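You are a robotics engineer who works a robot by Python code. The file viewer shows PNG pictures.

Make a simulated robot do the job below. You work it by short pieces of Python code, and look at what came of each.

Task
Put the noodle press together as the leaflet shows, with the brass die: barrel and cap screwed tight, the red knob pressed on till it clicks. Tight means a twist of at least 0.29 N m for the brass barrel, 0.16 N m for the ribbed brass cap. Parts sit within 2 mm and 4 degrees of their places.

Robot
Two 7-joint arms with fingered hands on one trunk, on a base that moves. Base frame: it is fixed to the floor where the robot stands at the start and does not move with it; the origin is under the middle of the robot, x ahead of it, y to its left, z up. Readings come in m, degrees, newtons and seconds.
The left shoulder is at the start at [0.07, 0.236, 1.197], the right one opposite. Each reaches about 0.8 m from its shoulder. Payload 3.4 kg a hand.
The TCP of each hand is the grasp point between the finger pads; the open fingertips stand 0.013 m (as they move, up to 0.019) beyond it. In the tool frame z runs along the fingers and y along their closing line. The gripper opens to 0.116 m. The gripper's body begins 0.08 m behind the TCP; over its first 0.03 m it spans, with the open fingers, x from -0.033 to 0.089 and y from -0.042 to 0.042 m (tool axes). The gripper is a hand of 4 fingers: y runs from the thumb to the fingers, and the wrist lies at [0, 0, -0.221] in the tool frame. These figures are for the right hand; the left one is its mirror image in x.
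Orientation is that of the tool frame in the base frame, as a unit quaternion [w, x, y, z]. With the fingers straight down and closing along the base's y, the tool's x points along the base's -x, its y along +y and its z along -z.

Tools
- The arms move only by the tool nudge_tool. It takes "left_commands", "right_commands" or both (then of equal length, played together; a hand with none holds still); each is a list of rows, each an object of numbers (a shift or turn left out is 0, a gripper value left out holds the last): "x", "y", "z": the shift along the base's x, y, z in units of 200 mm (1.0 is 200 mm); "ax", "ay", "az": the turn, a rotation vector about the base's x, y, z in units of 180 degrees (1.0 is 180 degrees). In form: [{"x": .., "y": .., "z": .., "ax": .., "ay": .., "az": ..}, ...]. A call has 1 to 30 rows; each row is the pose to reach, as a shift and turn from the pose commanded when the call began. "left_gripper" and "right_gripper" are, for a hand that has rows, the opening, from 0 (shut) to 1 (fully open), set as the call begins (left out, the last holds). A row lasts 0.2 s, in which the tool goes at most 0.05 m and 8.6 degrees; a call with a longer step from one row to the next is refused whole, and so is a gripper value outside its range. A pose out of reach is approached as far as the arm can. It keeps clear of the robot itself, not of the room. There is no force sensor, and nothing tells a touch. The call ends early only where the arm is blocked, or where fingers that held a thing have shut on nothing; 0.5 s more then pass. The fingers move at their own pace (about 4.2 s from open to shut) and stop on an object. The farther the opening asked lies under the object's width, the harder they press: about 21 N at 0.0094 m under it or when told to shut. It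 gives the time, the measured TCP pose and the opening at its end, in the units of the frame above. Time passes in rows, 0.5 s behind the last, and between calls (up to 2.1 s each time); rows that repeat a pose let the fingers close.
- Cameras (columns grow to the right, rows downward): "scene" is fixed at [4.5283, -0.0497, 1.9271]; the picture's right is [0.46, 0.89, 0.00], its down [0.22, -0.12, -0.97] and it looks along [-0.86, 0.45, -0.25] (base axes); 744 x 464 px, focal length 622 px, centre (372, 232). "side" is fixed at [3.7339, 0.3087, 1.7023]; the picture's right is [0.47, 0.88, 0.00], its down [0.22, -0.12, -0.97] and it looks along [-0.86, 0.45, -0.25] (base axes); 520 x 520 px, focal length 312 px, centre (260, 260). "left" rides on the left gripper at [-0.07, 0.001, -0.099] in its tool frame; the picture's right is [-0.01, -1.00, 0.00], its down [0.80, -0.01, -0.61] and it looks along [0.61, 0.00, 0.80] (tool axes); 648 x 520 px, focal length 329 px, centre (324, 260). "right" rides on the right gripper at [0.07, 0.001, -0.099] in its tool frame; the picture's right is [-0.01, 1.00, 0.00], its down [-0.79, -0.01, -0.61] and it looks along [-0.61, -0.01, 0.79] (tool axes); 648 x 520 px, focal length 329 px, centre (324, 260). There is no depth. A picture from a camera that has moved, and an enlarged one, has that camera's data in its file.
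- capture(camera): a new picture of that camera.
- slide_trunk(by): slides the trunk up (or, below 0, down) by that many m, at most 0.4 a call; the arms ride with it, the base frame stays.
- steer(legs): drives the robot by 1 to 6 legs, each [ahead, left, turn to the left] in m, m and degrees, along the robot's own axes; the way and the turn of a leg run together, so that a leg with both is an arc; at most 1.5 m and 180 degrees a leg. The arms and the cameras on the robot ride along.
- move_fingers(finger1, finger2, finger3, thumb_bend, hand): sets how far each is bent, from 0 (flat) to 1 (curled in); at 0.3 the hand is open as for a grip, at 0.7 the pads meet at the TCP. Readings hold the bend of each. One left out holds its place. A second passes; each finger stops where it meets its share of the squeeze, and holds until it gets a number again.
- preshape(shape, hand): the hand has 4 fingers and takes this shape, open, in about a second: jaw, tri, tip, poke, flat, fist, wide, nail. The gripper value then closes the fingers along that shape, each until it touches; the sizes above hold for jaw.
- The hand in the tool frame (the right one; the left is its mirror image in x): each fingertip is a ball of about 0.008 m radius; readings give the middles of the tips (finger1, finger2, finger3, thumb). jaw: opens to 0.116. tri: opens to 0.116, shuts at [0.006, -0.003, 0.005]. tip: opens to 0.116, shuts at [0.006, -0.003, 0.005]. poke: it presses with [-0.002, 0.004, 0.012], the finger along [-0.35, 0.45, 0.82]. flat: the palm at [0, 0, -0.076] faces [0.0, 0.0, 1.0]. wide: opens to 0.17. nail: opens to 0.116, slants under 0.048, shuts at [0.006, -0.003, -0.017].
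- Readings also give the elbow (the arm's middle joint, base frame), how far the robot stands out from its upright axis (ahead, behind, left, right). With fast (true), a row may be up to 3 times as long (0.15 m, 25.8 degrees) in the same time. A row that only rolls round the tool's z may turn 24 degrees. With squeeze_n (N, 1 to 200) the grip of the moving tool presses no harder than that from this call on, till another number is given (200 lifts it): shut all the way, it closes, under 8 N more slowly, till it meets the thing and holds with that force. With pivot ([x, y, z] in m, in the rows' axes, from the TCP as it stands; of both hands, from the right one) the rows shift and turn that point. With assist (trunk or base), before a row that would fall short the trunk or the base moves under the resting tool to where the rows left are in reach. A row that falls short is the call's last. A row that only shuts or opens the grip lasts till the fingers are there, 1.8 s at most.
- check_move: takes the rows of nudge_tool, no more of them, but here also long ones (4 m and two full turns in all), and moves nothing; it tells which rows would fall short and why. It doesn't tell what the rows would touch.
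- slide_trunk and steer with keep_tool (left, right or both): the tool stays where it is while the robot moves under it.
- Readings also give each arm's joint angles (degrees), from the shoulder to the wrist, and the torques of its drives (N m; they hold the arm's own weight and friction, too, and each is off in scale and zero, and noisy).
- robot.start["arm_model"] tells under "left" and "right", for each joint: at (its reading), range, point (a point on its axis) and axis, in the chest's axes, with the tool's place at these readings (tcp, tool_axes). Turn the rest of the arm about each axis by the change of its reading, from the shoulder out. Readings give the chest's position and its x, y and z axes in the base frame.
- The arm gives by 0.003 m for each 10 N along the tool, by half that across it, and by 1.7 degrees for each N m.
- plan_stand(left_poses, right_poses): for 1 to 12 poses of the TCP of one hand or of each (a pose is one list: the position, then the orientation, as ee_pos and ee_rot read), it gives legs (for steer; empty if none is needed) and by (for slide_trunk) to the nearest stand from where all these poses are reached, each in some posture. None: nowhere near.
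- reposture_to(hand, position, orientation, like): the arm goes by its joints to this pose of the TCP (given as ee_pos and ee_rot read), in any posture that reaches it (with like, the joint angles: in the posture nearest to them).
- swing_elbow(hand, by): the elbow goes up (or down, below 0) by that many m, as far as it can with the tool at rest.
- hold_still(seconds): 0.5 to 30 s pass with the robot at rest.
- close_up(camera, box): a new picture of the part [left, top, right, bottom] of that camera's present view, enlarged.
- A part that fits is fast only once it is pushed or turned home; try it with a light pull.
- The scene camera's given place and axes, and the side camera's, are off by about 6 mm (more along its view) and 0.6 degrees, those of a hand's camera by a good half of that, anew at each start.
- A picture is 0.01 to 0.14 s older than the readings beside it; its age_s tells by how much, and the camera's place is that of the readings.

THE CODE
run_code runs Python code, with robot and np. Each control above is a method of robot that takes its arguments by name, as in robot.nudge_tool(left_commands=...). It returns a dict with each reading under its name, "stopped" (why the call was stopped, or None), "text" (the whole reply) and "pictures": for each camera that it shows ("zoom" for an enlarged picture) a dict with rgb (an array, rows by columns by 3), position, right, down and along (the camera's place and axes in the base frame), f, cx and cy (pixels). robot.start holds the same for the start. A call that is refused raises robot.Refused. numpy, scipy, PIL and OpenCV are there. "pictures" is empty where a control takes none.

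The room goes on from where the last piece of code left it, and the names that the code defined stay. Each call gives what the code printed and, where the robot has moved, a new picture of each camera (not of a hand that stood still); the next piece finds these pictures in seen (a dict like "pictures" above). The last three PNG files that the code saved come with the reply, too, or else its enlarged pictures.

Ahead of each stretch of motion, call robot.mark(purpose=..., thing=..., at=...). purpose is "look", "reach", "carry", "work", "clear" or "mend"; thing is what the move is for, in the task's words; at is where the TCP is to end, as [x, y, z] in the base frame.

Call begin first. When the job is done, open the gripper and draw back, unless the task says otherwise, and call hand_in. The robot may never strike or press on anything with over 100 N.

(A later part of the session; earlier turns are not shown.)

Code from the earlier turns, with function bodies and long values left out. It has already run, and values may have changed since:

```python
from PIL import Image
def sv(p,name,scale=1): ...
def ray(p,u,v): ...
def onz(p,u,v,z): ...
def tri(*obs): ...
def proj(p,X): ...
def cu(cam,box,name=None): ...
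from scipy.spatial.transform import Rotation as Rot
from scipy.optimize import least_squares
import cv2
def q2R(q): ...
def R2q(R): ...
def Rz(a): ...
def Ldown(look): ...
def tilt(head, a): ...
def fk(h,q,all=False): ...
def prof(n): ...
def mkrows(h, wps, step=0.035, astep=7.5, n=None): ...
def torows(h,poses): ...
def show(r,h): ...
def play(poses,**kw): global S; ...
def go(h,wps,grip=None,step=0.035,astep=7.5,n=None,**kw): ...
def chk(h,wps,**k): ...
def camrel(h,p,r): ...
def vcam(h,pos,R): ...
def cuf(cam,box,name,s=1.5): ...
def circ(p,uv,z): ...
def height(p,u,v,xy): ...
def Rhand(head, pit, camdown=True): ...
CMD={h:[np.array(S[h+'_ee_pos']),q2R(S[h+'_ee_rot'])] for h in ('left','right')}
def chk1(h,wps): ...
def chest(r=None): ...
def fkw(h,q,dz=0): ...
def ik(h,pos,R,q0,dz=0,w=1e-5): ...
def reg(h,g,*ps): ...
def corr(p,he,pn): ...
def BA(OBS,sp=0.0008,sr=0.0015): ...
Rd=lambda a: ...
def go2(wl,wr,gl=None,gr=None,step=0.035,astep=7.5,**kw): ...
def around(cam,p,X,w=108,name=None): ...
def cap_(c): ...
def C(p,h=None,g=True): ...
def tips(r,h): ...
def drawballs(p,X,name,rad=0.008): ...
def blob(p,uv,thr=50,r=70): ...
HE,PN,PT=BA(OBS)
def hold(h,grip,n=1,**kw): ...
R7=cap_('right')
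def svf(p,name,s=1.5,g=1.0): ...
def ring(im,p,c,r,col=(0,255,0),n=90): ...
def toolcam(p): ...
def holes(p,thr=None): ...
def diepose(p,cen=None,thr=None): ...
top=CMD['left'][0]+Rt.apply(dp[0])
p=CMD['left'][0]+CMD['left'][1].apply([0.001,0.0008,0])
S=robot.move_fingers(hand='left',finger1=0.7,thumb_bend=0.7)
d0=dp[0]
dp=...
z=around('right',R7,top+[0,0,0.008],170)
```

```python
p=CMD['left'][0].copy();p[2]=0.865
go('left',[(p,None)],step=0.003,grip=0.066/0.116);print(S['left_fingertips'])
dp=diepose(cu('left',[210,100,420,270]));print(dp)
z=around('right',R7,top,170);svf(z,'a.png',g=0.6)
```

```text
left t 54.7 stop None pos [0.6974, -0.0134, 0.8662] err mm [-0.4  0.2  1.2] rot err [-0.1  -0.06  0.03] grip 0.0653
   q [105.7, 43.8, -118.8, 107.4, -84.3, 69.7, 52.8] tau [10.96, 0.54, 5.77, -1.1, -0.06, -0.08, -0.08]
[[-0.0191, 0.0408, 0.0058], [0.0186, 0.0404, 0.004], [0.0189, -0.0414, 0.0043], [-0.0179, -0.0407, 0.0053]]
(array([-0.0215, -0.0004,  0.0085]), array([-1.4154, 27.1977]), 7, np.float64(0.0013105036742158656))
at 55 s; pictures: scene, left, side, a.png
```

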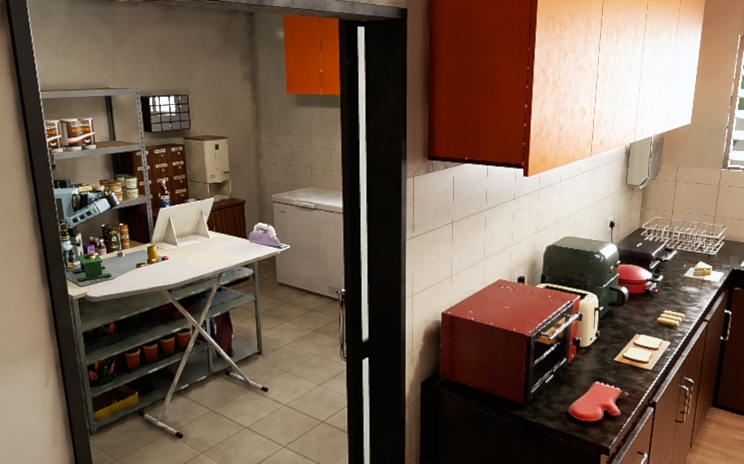

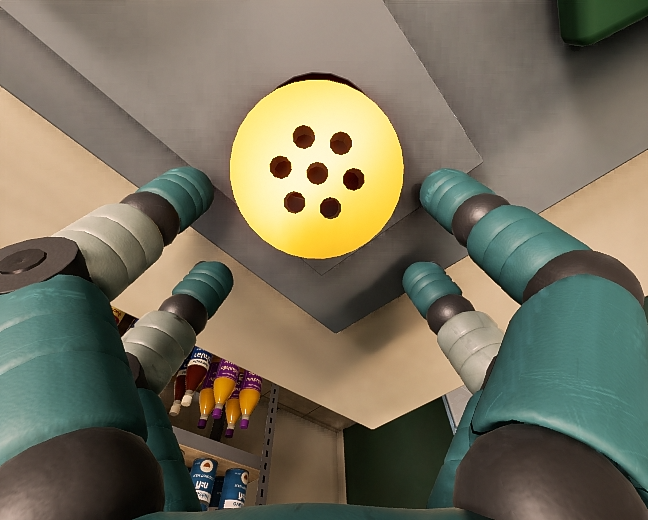

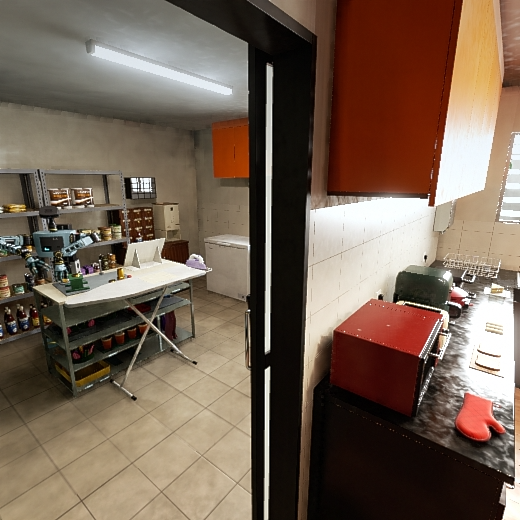

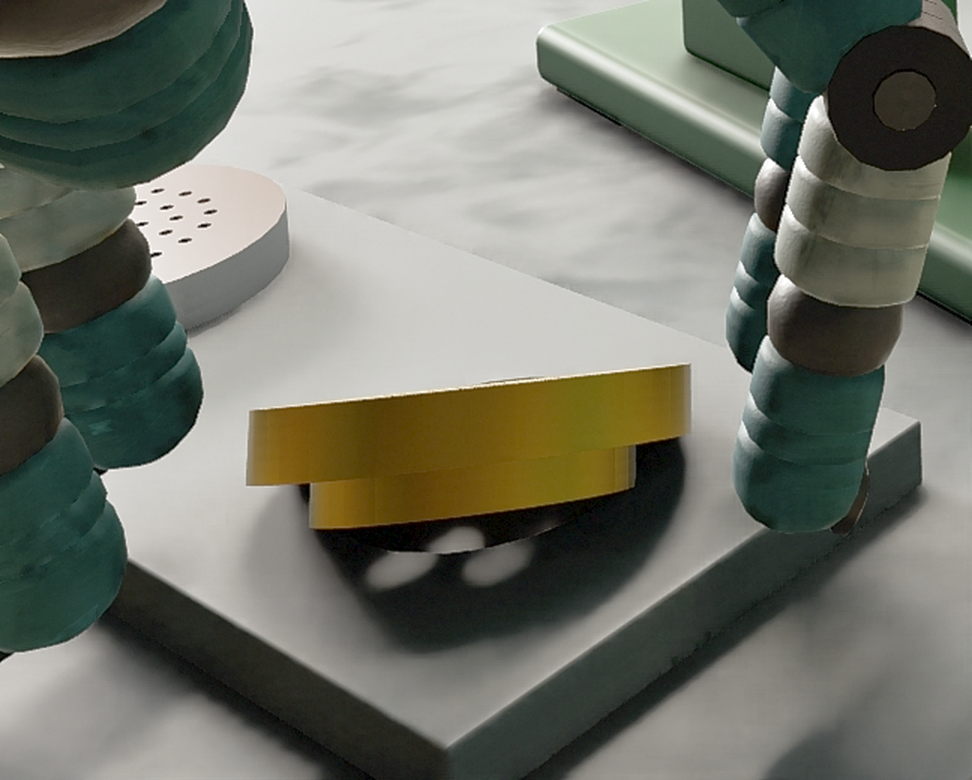

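```python
p=CMD['left'][0].copy();p[2]=0.8572
go('left',[(p,None)],step=0.004)
hold('left',0.040/0.116,squeeze_n=200);print(S['left_fingertips'],S['left_bend'])
dp=diepose(cu('left',[210,100,420,280]));print(dp)
z=around('right',R7,top,170);svf(z,'a.png',g=0.6)
```

```text
left t 55.5 stop None pos [0.6977, -0.0123, 0.8586] err mm [-0.1  1.3  1.4] rot err [-0.25 -0.03  0.03] grip 0.0653
   q [104.8, 43.5, -119.1, 107.1, -85.0, 68.8, 52.9] tau [11.02, 0.58, 5.67, -0.85, -0.08, -0.08, -0.06]
left t 56.8 stop None pos [0.6978, -0.0126, 0.8583] err mm [0.  1.  1.1] rot err [-0.22  0.13 -0.06] grip 0.0408
   q [104.7, 43.5, -119.1, 107.1, -85.0, 68.8, 52.9] tau [11.47, 0.4, 5.53, -0.63, 0.09, 0.25, -0.05]
[[-0.0189, 0.0332, 0.0049], [0.0187, 0.01, -0.0003], [0.0186, -0.0105, -0.0002], [-0.0178, -0.0326, 0.0041]] [0.53, 0.7, 0.7, 0.53]
(array([-0.0216, -0.0002,  0.0004]), array([-0.855 , 27.3441]), 7, np.float64(0.0018067917031344923))
at 57 s; pictures: scene, left, side, a.png
```

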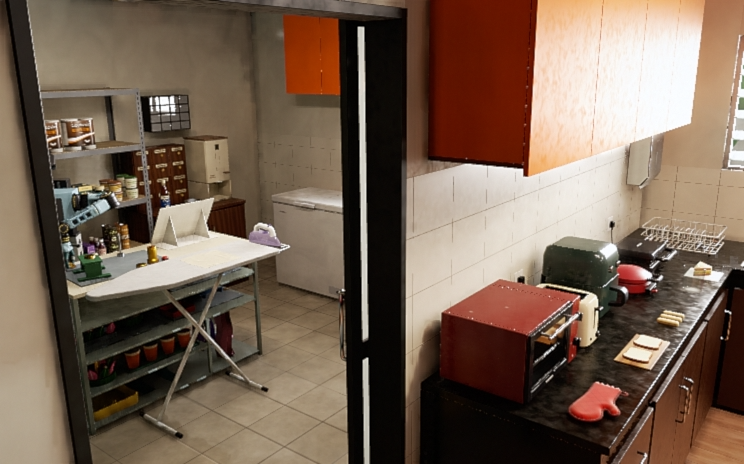

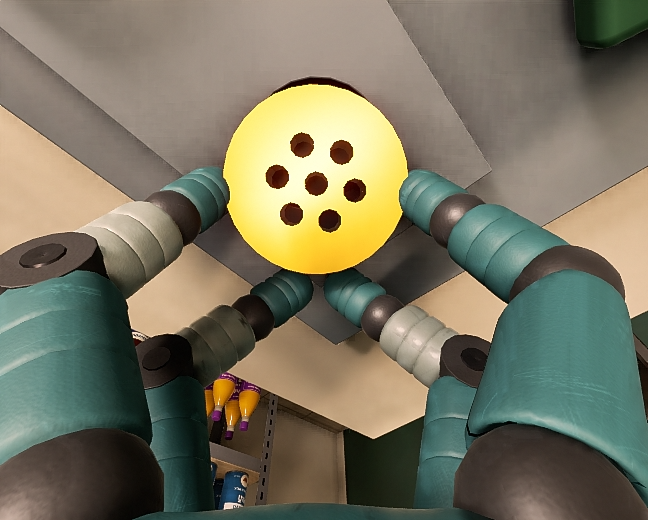

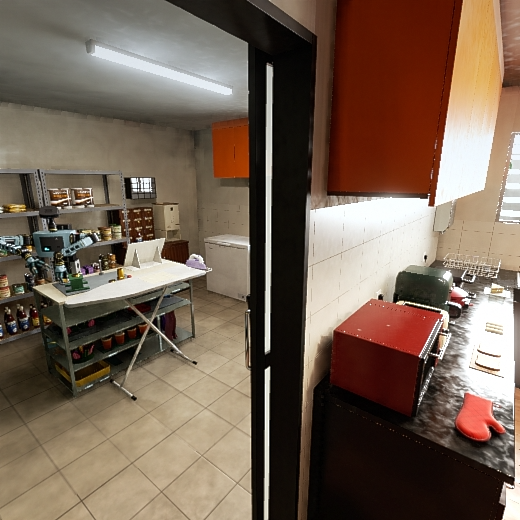

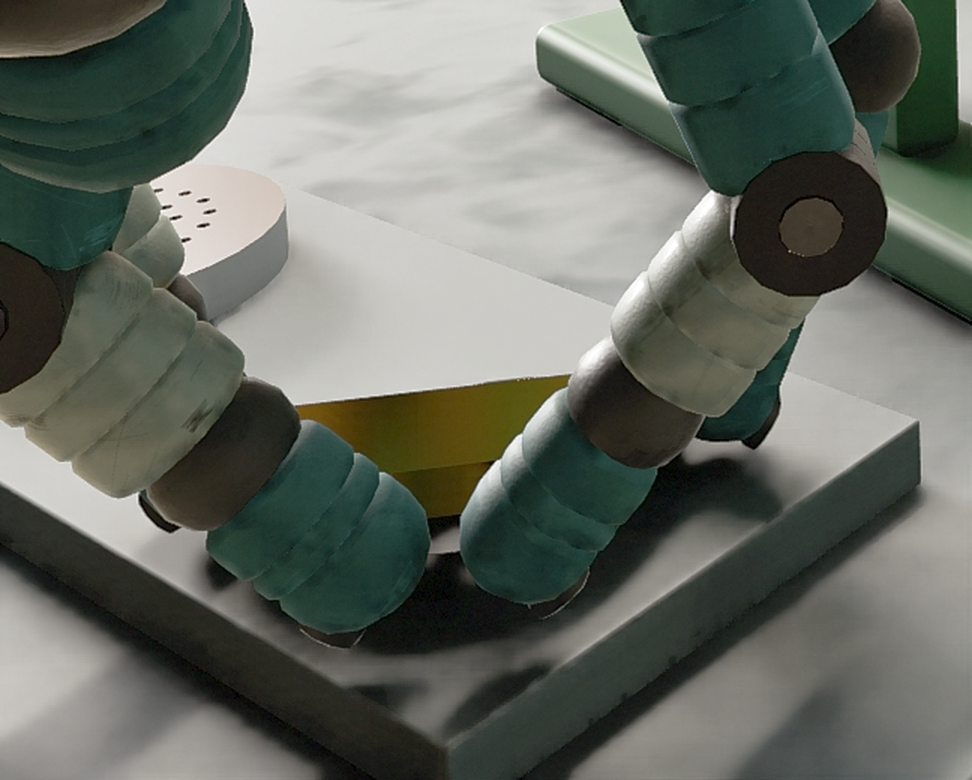

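```python
hold('left',0);print(S['left_fingertips'],S['left_bend'])
dp=diepose(cu('left',[210,100,420,280]));print(dp);d0=dp[0]
go('left',[(CMD['left'][0]+[0,0,0.005],None)],step=0.0025);print(S['left_fingertips'])
dp=diepose(cu('left',[210,100,420,280]));print(dp)
if dp[0][2]-d0[2]<0.001:
    go('left',[(CMD['left'][0]+[0,0,0.009],None)],step=0.004);print(S['left_fingertips'])
    dp=diepose(cu('left',[210,100,420,280]));print(dp)
z=around('right',R7,top+[0,0,0.008],170);svf(z,'a.png',g=0.6)
```

```text
left t 57.5 stop None pos [0.6979, -0.0127, 0.8585] err mm [0.1 0.9 1.3] rot err [-0.16  0.03 -0.06] grip 0.0391
   q [104.8, 43.5, -119.1, 107.1, -85.0, 68.8, 52.9] tau [11.12, 0.28, 5.25, -0.61, 0.14, 0.37, -0.04]
[[-0.0189, 0.0332, 0.0049], [0.0192, 0.0063, -0.0019], [0.0188, -0.0072, -0.0017], [-0.0178, -0.0326, 0.0041]] [0.53, 0.73, 0.73, 0.53]
(array([-0.0217,  0.    ,  0.0006]), array([-0.7753, 27.4501]), 7, np.float64(0.00044152510705851154))
left t 58.5 stop None pos [0.6978, -0.0136, 0.8611] err mm [ 0.  -0.  -1.1] rot err [-0.25 -0.03  0.03] grip 0.0391
   q [105.0, 43.7, -118.9, 107.2, -84.7, 69.2, 52.8] tau [12.81, 0.05, 6.71, -0.9, 0.03, 0.06, -0.02]
[[-0.0189, 0.0332, 0.0049], [0.0192, 0.0063, -0.0019], [0.0188, -0.0072, -0.0017], [-0.0176, -0.0307, 0.0042]]
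(array([-0.0218,  0.0002,  0.0007]), array([-0.6948, 28.0006]), 7, np.float64(0.00181084783992503))
left t 59.5 stop None pos [0.697, -0.0146, 0.8706] err mm [-0.8 -1.  -0.6] rot err [-0.25 -0.03  0.03] grip 0.0391
   q [106.0, 44.1, -118.2, 107.7, -83.9, 70.3, 52.7] tau [12.71, 0.39, 6.7, -1.16, 0.05, 0.1, -0.1]
[[-0.0189, 0.0332, 0.0049], [0.0192, 0.0063, -0.0019], [0.0188, -0.0072, -0.0017], [-0.0176, -0.0307, 0.0042]]
(array([-0.0217,  0.0002,  0.0008]), array([-1.0497, 27.7278]), 7, np.float64(0.07719021916466083))
at 60 s; pictures: scene, left, side, a.png
```

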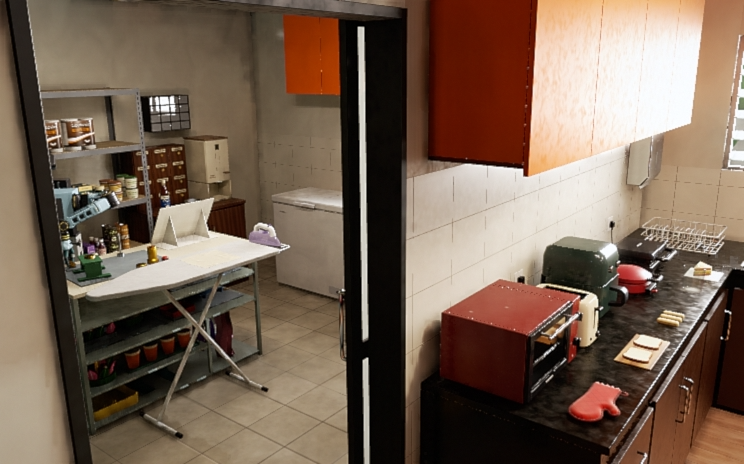

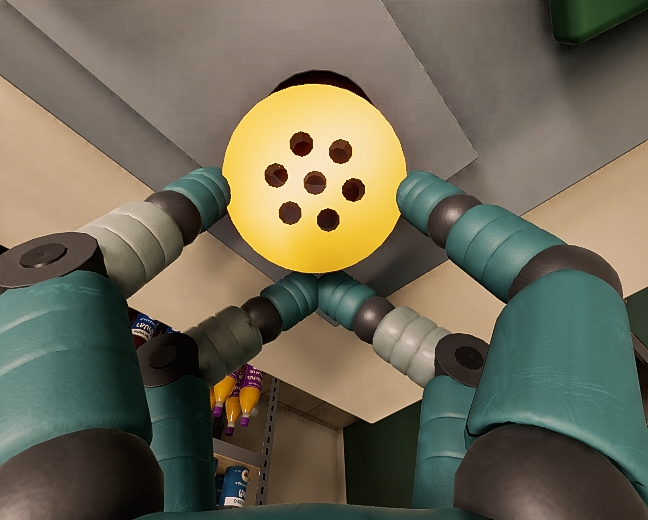

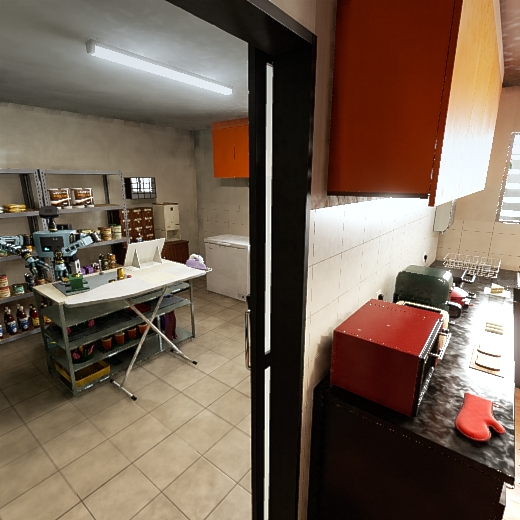

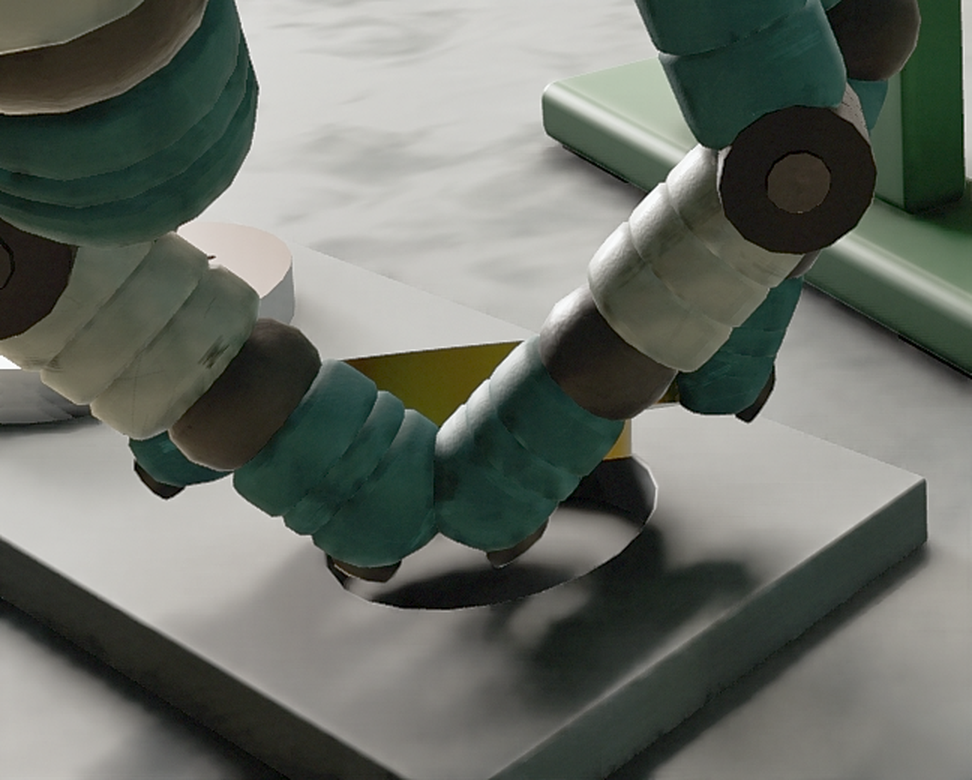

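```python
dtool=dp[0].copy();dax=Rot.from_rotvec([*dp[1],0],degrees=True).apply([0,0,1])
hd=lambda a:np.array([np.cos(np.radians(a)),np.sin(np.radians(a)),0])
Rp=tilt(-37,17)*Ldown(143)*Rot.from_rotvec([1.0,0,0],degrees=True)
print(Rp.apply(dax)@np.c_[hd(-37),hd(53),[0,0,1]])
NK=PT['neck'].copy()
tcpfor=lambda top,R:top-R.apply(dtool)
pf=tcpfor(NK+[0,0,0.014]+0.002*hd(-37),Rp);ph=tcpfor(NK+[0,0,0.04]-0.04*hd(-37),Rp);print(pf,ph)
W=[([0.70,-0.01,0.95],Ldown(-135)),([0.75,0.04,0.995],tilt(-37,6)*Ldown(-170)),(ph,Rp)]
r=chk1('left',W+[(pf,Rp)])
if r['text'].startswith('every'):
    robot.mark(purpose='carry',thing='brass die',at=pf.tolist())
    go('left',W,step=0.022,astep=7)
    S11=S;L11=cap_('left');R11=cap_('right')
    dp=diepose(cu('left',[210,100,420,280]));print(dp)
    z11=cu('left',[210,0,430,176],'a.png')
    z11r=around('right',R11,NK+[0,0,0.015],108);svf(z11r,'b.png',g=0.7)
```

```text
[-0.1861  0.0022 -0.9825]
[0.8671 0.1127 0.9559] [0.8336 0.138  0.9819]
every row is in reach
left fingertips at the last pose, as now bent (base frame): [[0.903, 0.127, 0.956], [0.856, 0.129, 0.952], [0.849, 0.119, 0.952], [0.863, 0.077, 0.958]]
left t 63.9 stop None pos [0.834, 0.1398, 0.9821] err mm [0.4 1.8 0.2] rot err [ 0.04  0.03 -0.12] grip 0.0391
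   q [111.9, 69.0, -108.4, 94.1, -82.5, 74.5, -86.5] tau [11.42, -1.84, 7.49, -0.98, 0.02, -0.52, -0.07]
(array([-0.0233,  0.0001, -0.0022]), array([10.2648,  4.0408]), 3, np.float64(2.4234210905172955e-27))
at 64 s; pictures: scene, left, side, a.png, b.png
```

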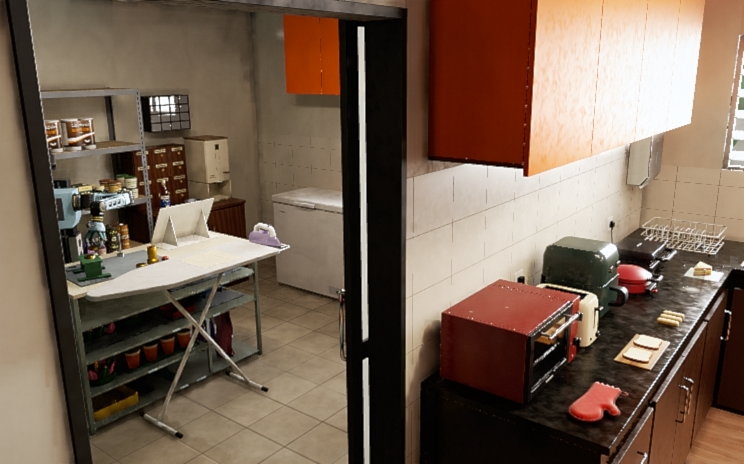

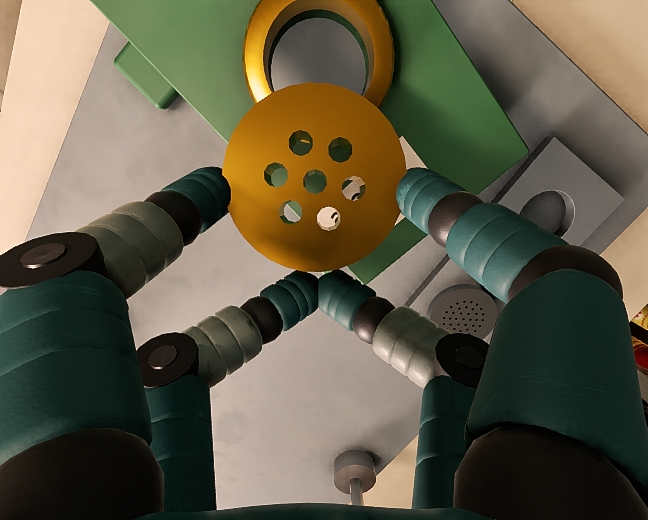

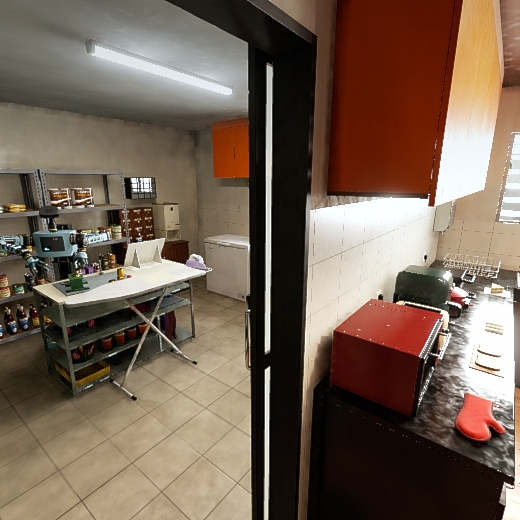

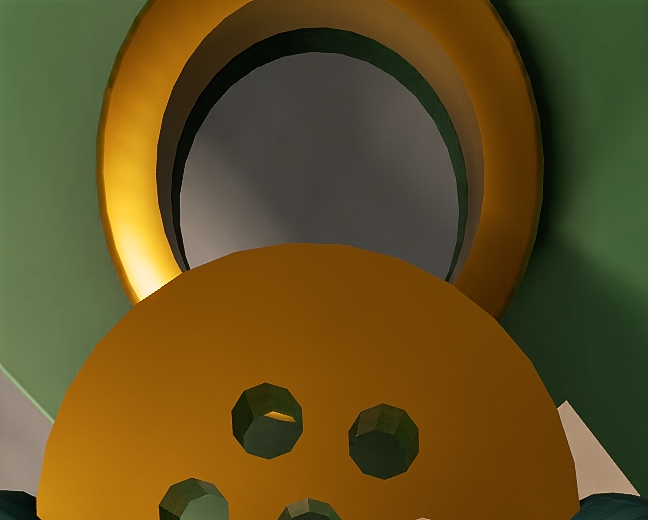

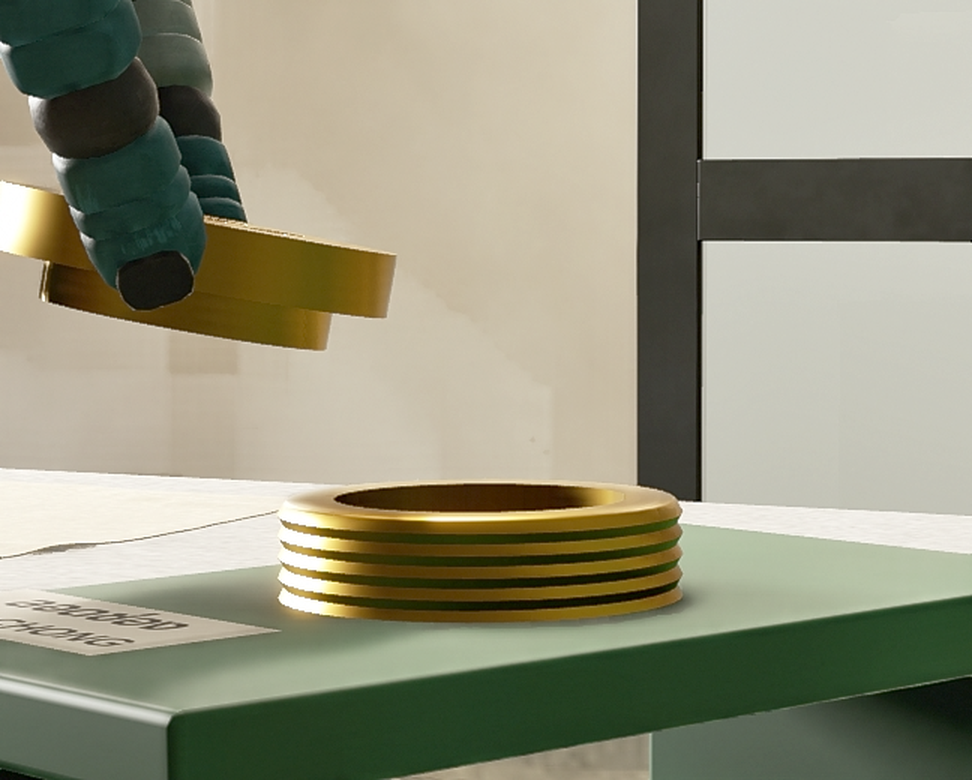

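```python
from scipy.ndimage import map_coordinates,gaussian_filter
def fitring(q,c,r,arcs=((0,360),),w=0.0012,fixr=False,name=None,it=2,ming=6,freez=False):
    # horizontal circle, centre c (z fixed unless freez), edges found along radial lines; arcs in world headings
    im=gaussian_filter(np.sqrt(q['rgb'].astype(float))*16,(1,1,0)); c=np.array(c,float)
    A=np.concatenate([np.arange(a,b,2.) for a,b in arcs])
    for k in range(it):
        U=[];ss=np.linspace(-w,w,61)
        for a in A:
            uv=np.array([proj(q,c+(r+s)*hd(a)) for s in ss])-.5
            if uv.min()<1 or uv[:,0].max()>im.shape[1]-2 or uv[:,1].max()>im.shape[0]-2: continue
            v=np.array([map_coordinates(im[...,j],[uv[:,1],uv[:,0]],order=1) for j in range(3)])
            g=np.linalg.norm(np.gradient(v,axis=1),axis=0)/np.linalg.norm(uv[1]-uv[0]); g=gaussian_filter(g,1.5); i=np.argmax(g)
            if 2<i<58 and g[i]>ming: U.append(uv[i]+.5)
        U=np.array(U)
        def f(x):
            z=x[2] if freez else c[2]; rr=r if (fixr or freez) else x[2]
            return np.array([np.linalg.norm(onz(q,*u,z)[:2]-x[:2])-rr for u in U])
        s=least_squares(f,np.r_[c[:2],c[2] if freez else r],loss='cauchy',f_scale=0.0001,x_scale=1e-3,gtol=1e-14)
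        c[:2]=s.x[:2]
        if freez: c[2]=s.x[2]
        elif not fixr: r=s.x[2]
        w*=0.6
    if name:
        o=(255*(q['rgb']/255.)**0.7).astype('uint8'); ring(o,q,c,r,n=120)
        for u in U: o[int(u[1]),int(u[0])]=(0,0,255)
        Image.fromarray(o).resize((972,780),Image.NEAREST).save(name)
    return c,r,len(U),float(np.median(np.abs(s.fun)))
def cmdcam(p,pose=None):
    # left camera placed by the commanded pose
    pos,R=pose or CMD['left']; t=toolcam(p); q=dict(t)
    q.update(position=pos+R.apply(t['position']),right=R.apply(t['right']),down=R.apply(t['down']),along=R.apply(t['along'])); return q
q=cmdcam(z11)
c0=circ(q,[(157,160),(175,75),(245,3),(400,3),(460,65),(484,160),(470,250),(170,240)],NK[2]);print(c0)
nb=fitring(q,np.r_[c0[0][:2],NK[2]],c0[0][2],arcs=((-150,75),),w=0.0006,name='a.png');print(nb)
print(fitring(q,nb[0],0.0285,arcs=((-150,75),),w=0.0008))
uf=lambda u,v,s=1.5:(648-u/s,520-v/s)
qr=C(z11r,'right')
def onplane(q,u,v,X,n):
    o,d=ray(q,u,v); return o+d*((np.array(X)-o)@n)/(d@n)
B=np.c_[hd(-37),hd(53),[0,0,1]]
for nm,uv in dict(boreL=(334,498),boreR=(626,497),spL=(40,299),spR=(326,350),rimB=(388,317),rimT=(396,255),neckL=(277,560),neckR=(684,555)).items():
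    print(nm,(onplane(qr,*uf(*uv),NK,hd(53))-NK)@B*1000)
Image.fromarray(z11r['rgb'][::-1,::-1][110:420,0:470]).resize((1410,930),Image.LANCZOS).save('b.png')
```

```text
(array([0.8813, 0.1   , 0.0209]), np.float64(0.00028036653857161156))
(array([0.8809, 0.1003, 0.9476]), np.float64(0.020956799737073668), 88, 2.3725903170812926e-05)
(array([0.8807, 0.1006, 0.9476]), np.float64(0.02853063353242062), 65, 2.3690734741028258e-05)
boreL [-21.6872   0.       0.8326]
boreR [19.8781 -0.      0.71  ]
spL [-62.4235   0.      29.1426]
spR [-22.4453   0.      21.8014]
rimB [-13.6345   0.      26.3901]
rimT [-12.3822   0.      35.0497]
neckL [-29.9591   0.      -7.987 ]
neckR [28.1586  0.     -7.6686]
at 64 s; pictures: a.png, b.png
```

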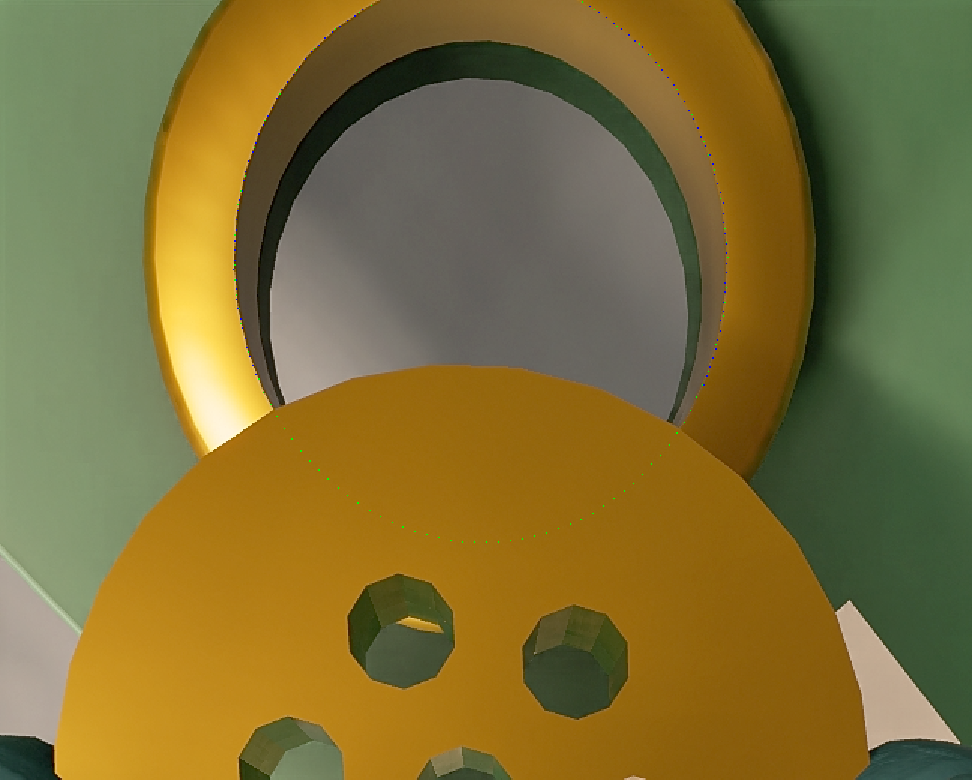

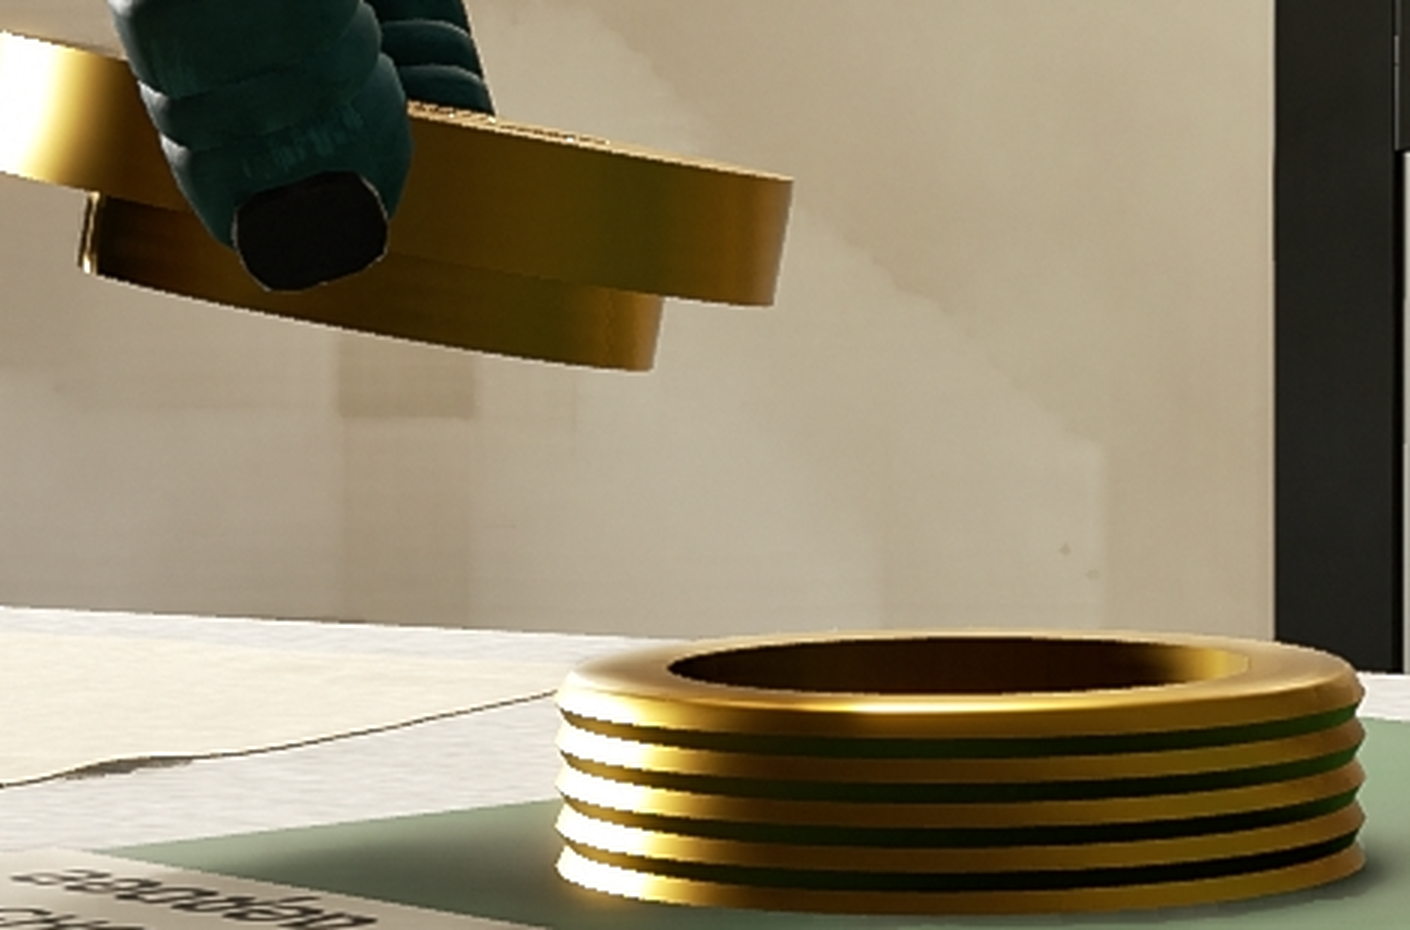

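```python
def corner(p,uv,w=6):
    g=cv2.cvtColor(p['rgb'],cv2.COLOR_RGB2GRAY).astype('float32')
    return cv2.cornerSubPix(g,np.array([[uv]],'float32'),(w,w),(-1,-1),(3,50,0.001))[0,0]+.5
q11=cmdcam(z11);LAB=onz(q11,*corner(z11,(566,401)),0.9336);print(LAB)
p0=CMD['left'][0].copy()
go('left',[(p0+B@[0.040,-0.00176,-0.012],None),(p0+B@[0.040,-0.00176,-0.0235],None)],step=0.008)
def labcheck(name=None):
    Lq=cmdcam(cap_('left')); z=around('left',Lq,LAB,108,name); q=cmdcam(z); u=proj(q,LAB); return q,u
q,u=labcheck('a.png');print(u)
z12r=around('right',R11,NK+[0,0,0.015],108);svf(z12r,'b.png',g=0.7)
zs=cu('scene',[50,220,174,297]);Image.fromarray(zs['rgb'][130:270,150:330]).resize((900,700),Image.LANCZOS).save('c.png')
```

```text
[0.8381 0.0862 0.9336]
left t 67.4 stop None pos [0.8648, 0.1136, 0.9597] err mm [0.4 1.1 1.3] rot err [ 0.14 -0.01 -0.11] grip 0.0391
   q [106.9, 60.7, -108.1, 85.6, -81.8, 70.2, -87.2] tau [12.53, -1.46, 7.42, -1.4, 0.08, -0.45, -0.06]
[323.8586 260.627 ]
at 67 s; pictures: scene, left, side, a.png, b.png, c.png
```

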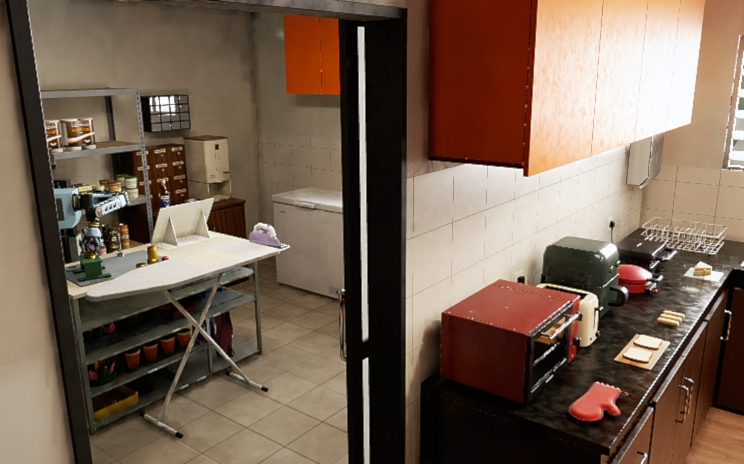

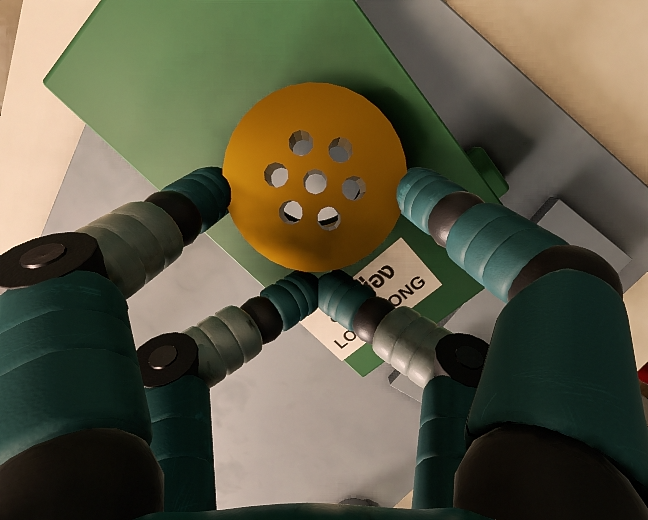

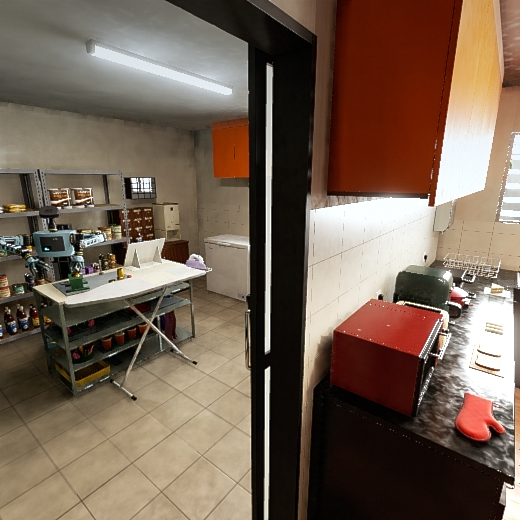

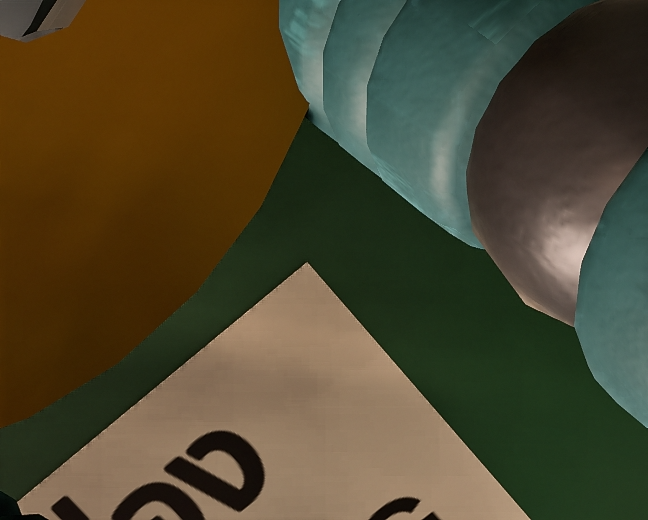

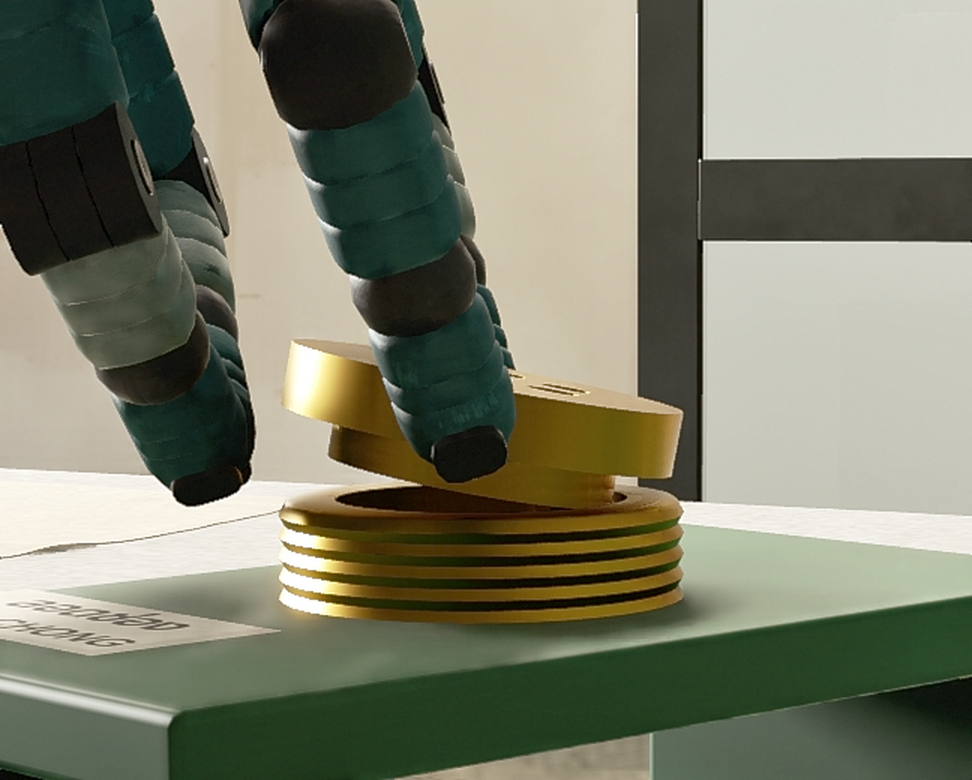

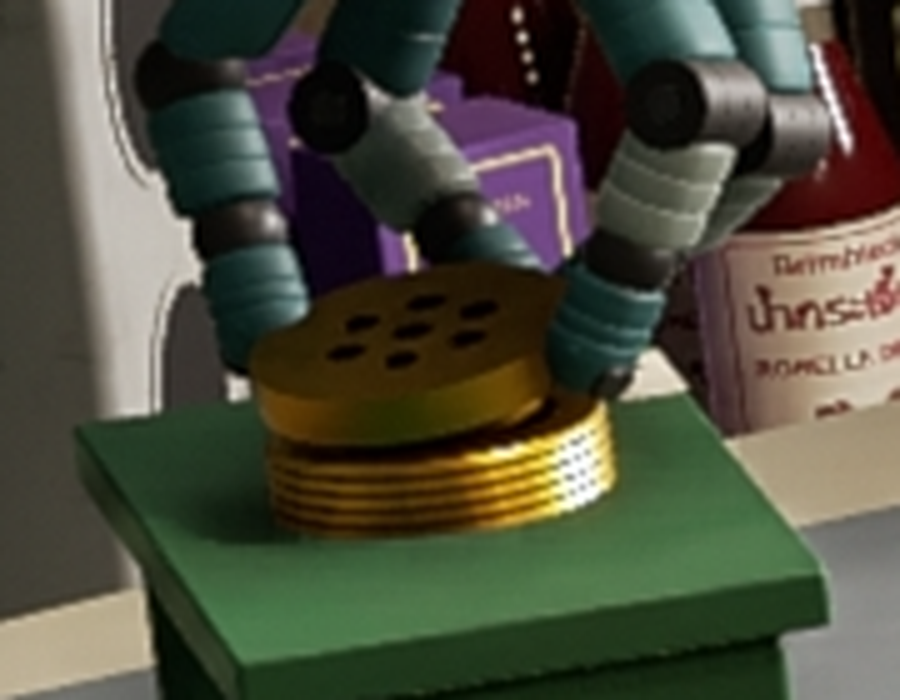

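```python
p0=CMD['left'][0].copy()
go('left',[(p0+B@[0.0005,0.001,-0.001],None),(p0+B@[0.0008,0.001,-0.0045],None)],step=0.002)
q,u=labcheck();c=corner(q,tuple(u),20);print(u,c,(LAB-onz(q,*c,LAB[2]))@B*1000)
z12r=around('right',R11,NK+[0,0,0.015],108);svf(z12r,'b.png',g=0.7)
def sceneN(name,box=(130,270,150,330)):
    zs=cu('scene',[50,220,174,297]);a=zs['rgb'][box[0]:box[1],box[2]:box[3]];Image.fromarray(a).resize((a.shape[1]*4,a.shape[0]*4),Image.LANCZOS).save(name);return zs
zs=sceneN('c.png')
```

```text
left t 68.7 stop None pos [0.8655, 0.1133, 0.9543] err mm [-0.2  0.5  0.4] rot err [ 0.21 -0.13  0.06] grip 0.0391
   q [106.3, 60.7, -108.2, 85.3, -81.9, 69.7, -87.4] tau [12.35, -0.98, 7.25, -1.2, 0.02, -0.45, -0.06]
[324.066  260.3572] [309.1826 251.5785] [-0.6299 -1.0738  0.    ]
at 69 s; pictures: scene, left, side, b.png, c.png
```

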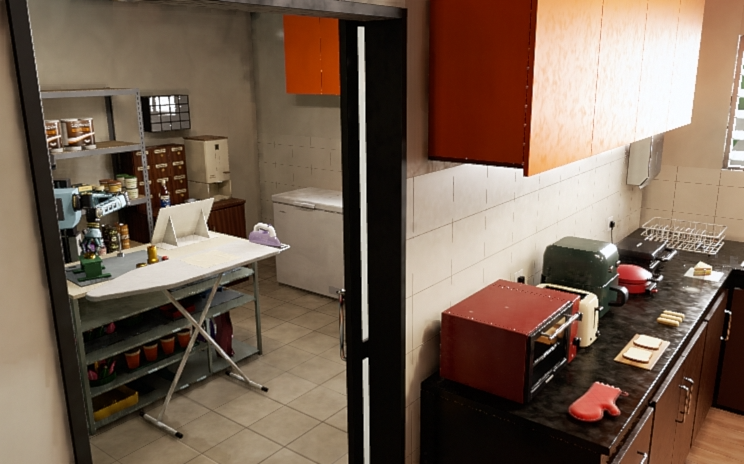

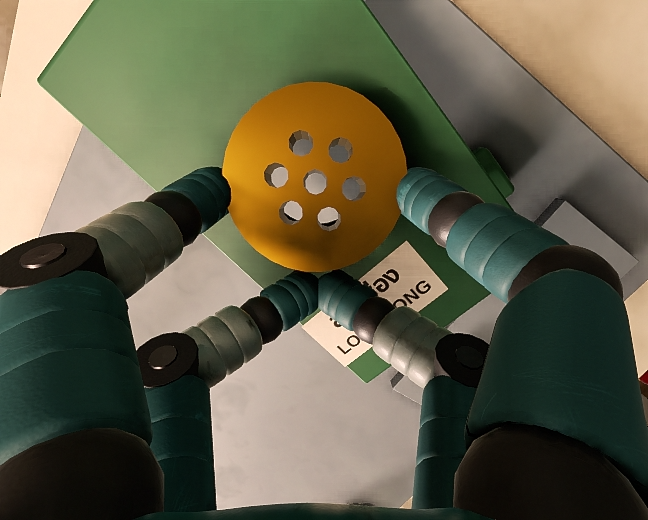

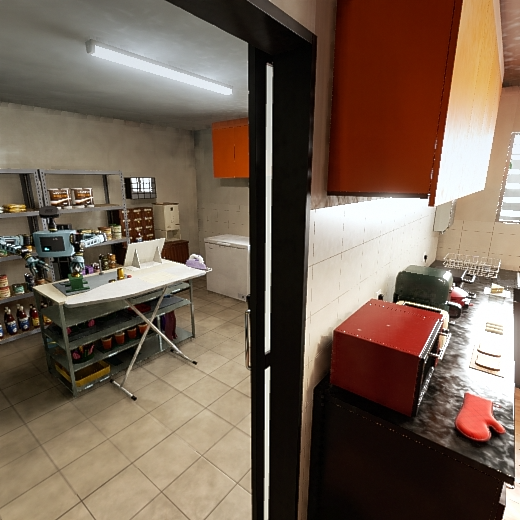

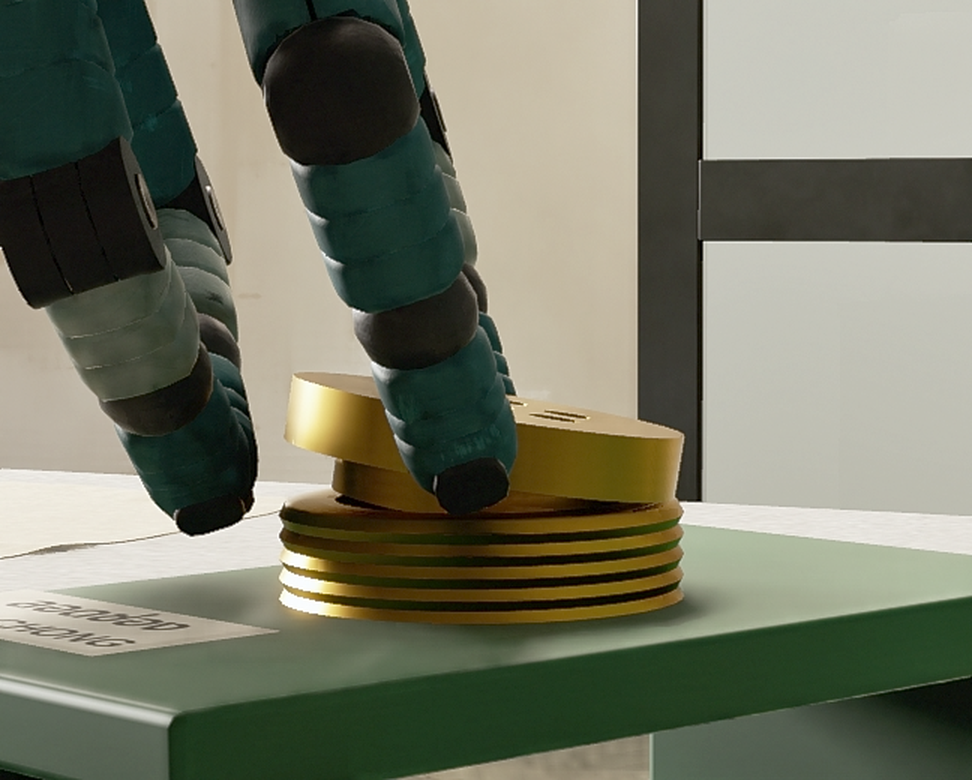

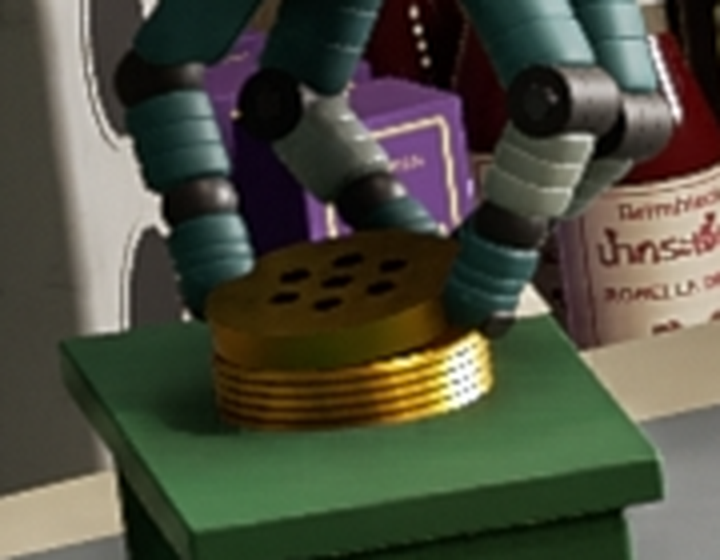

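```python
p0=CMD['left'][0].copy()
go('left',[(p0+B@[0.0,0.0,-0.004],None)],step=0.002)
z12r=around('right',R11,NK+[0,0,0.015],108);svf(z12r,'b.png',g=0.7)
```

```text
left t 69.9 stop None pos [0.8647, 0.1131, 0.951] err mm [-1.   0.3  1.1] rot err [ 0.12 -0.12 -0.21] grip 0.0391
   q [105.9, 60.8, -108.3, 85.5, -82.1, 69.1, -87.4] tau [11.56, -0.81, 6.81, -1.21, -0.01, -0.43, -0.05]
at 70 s; pictures: scene, left, side, b.png
```

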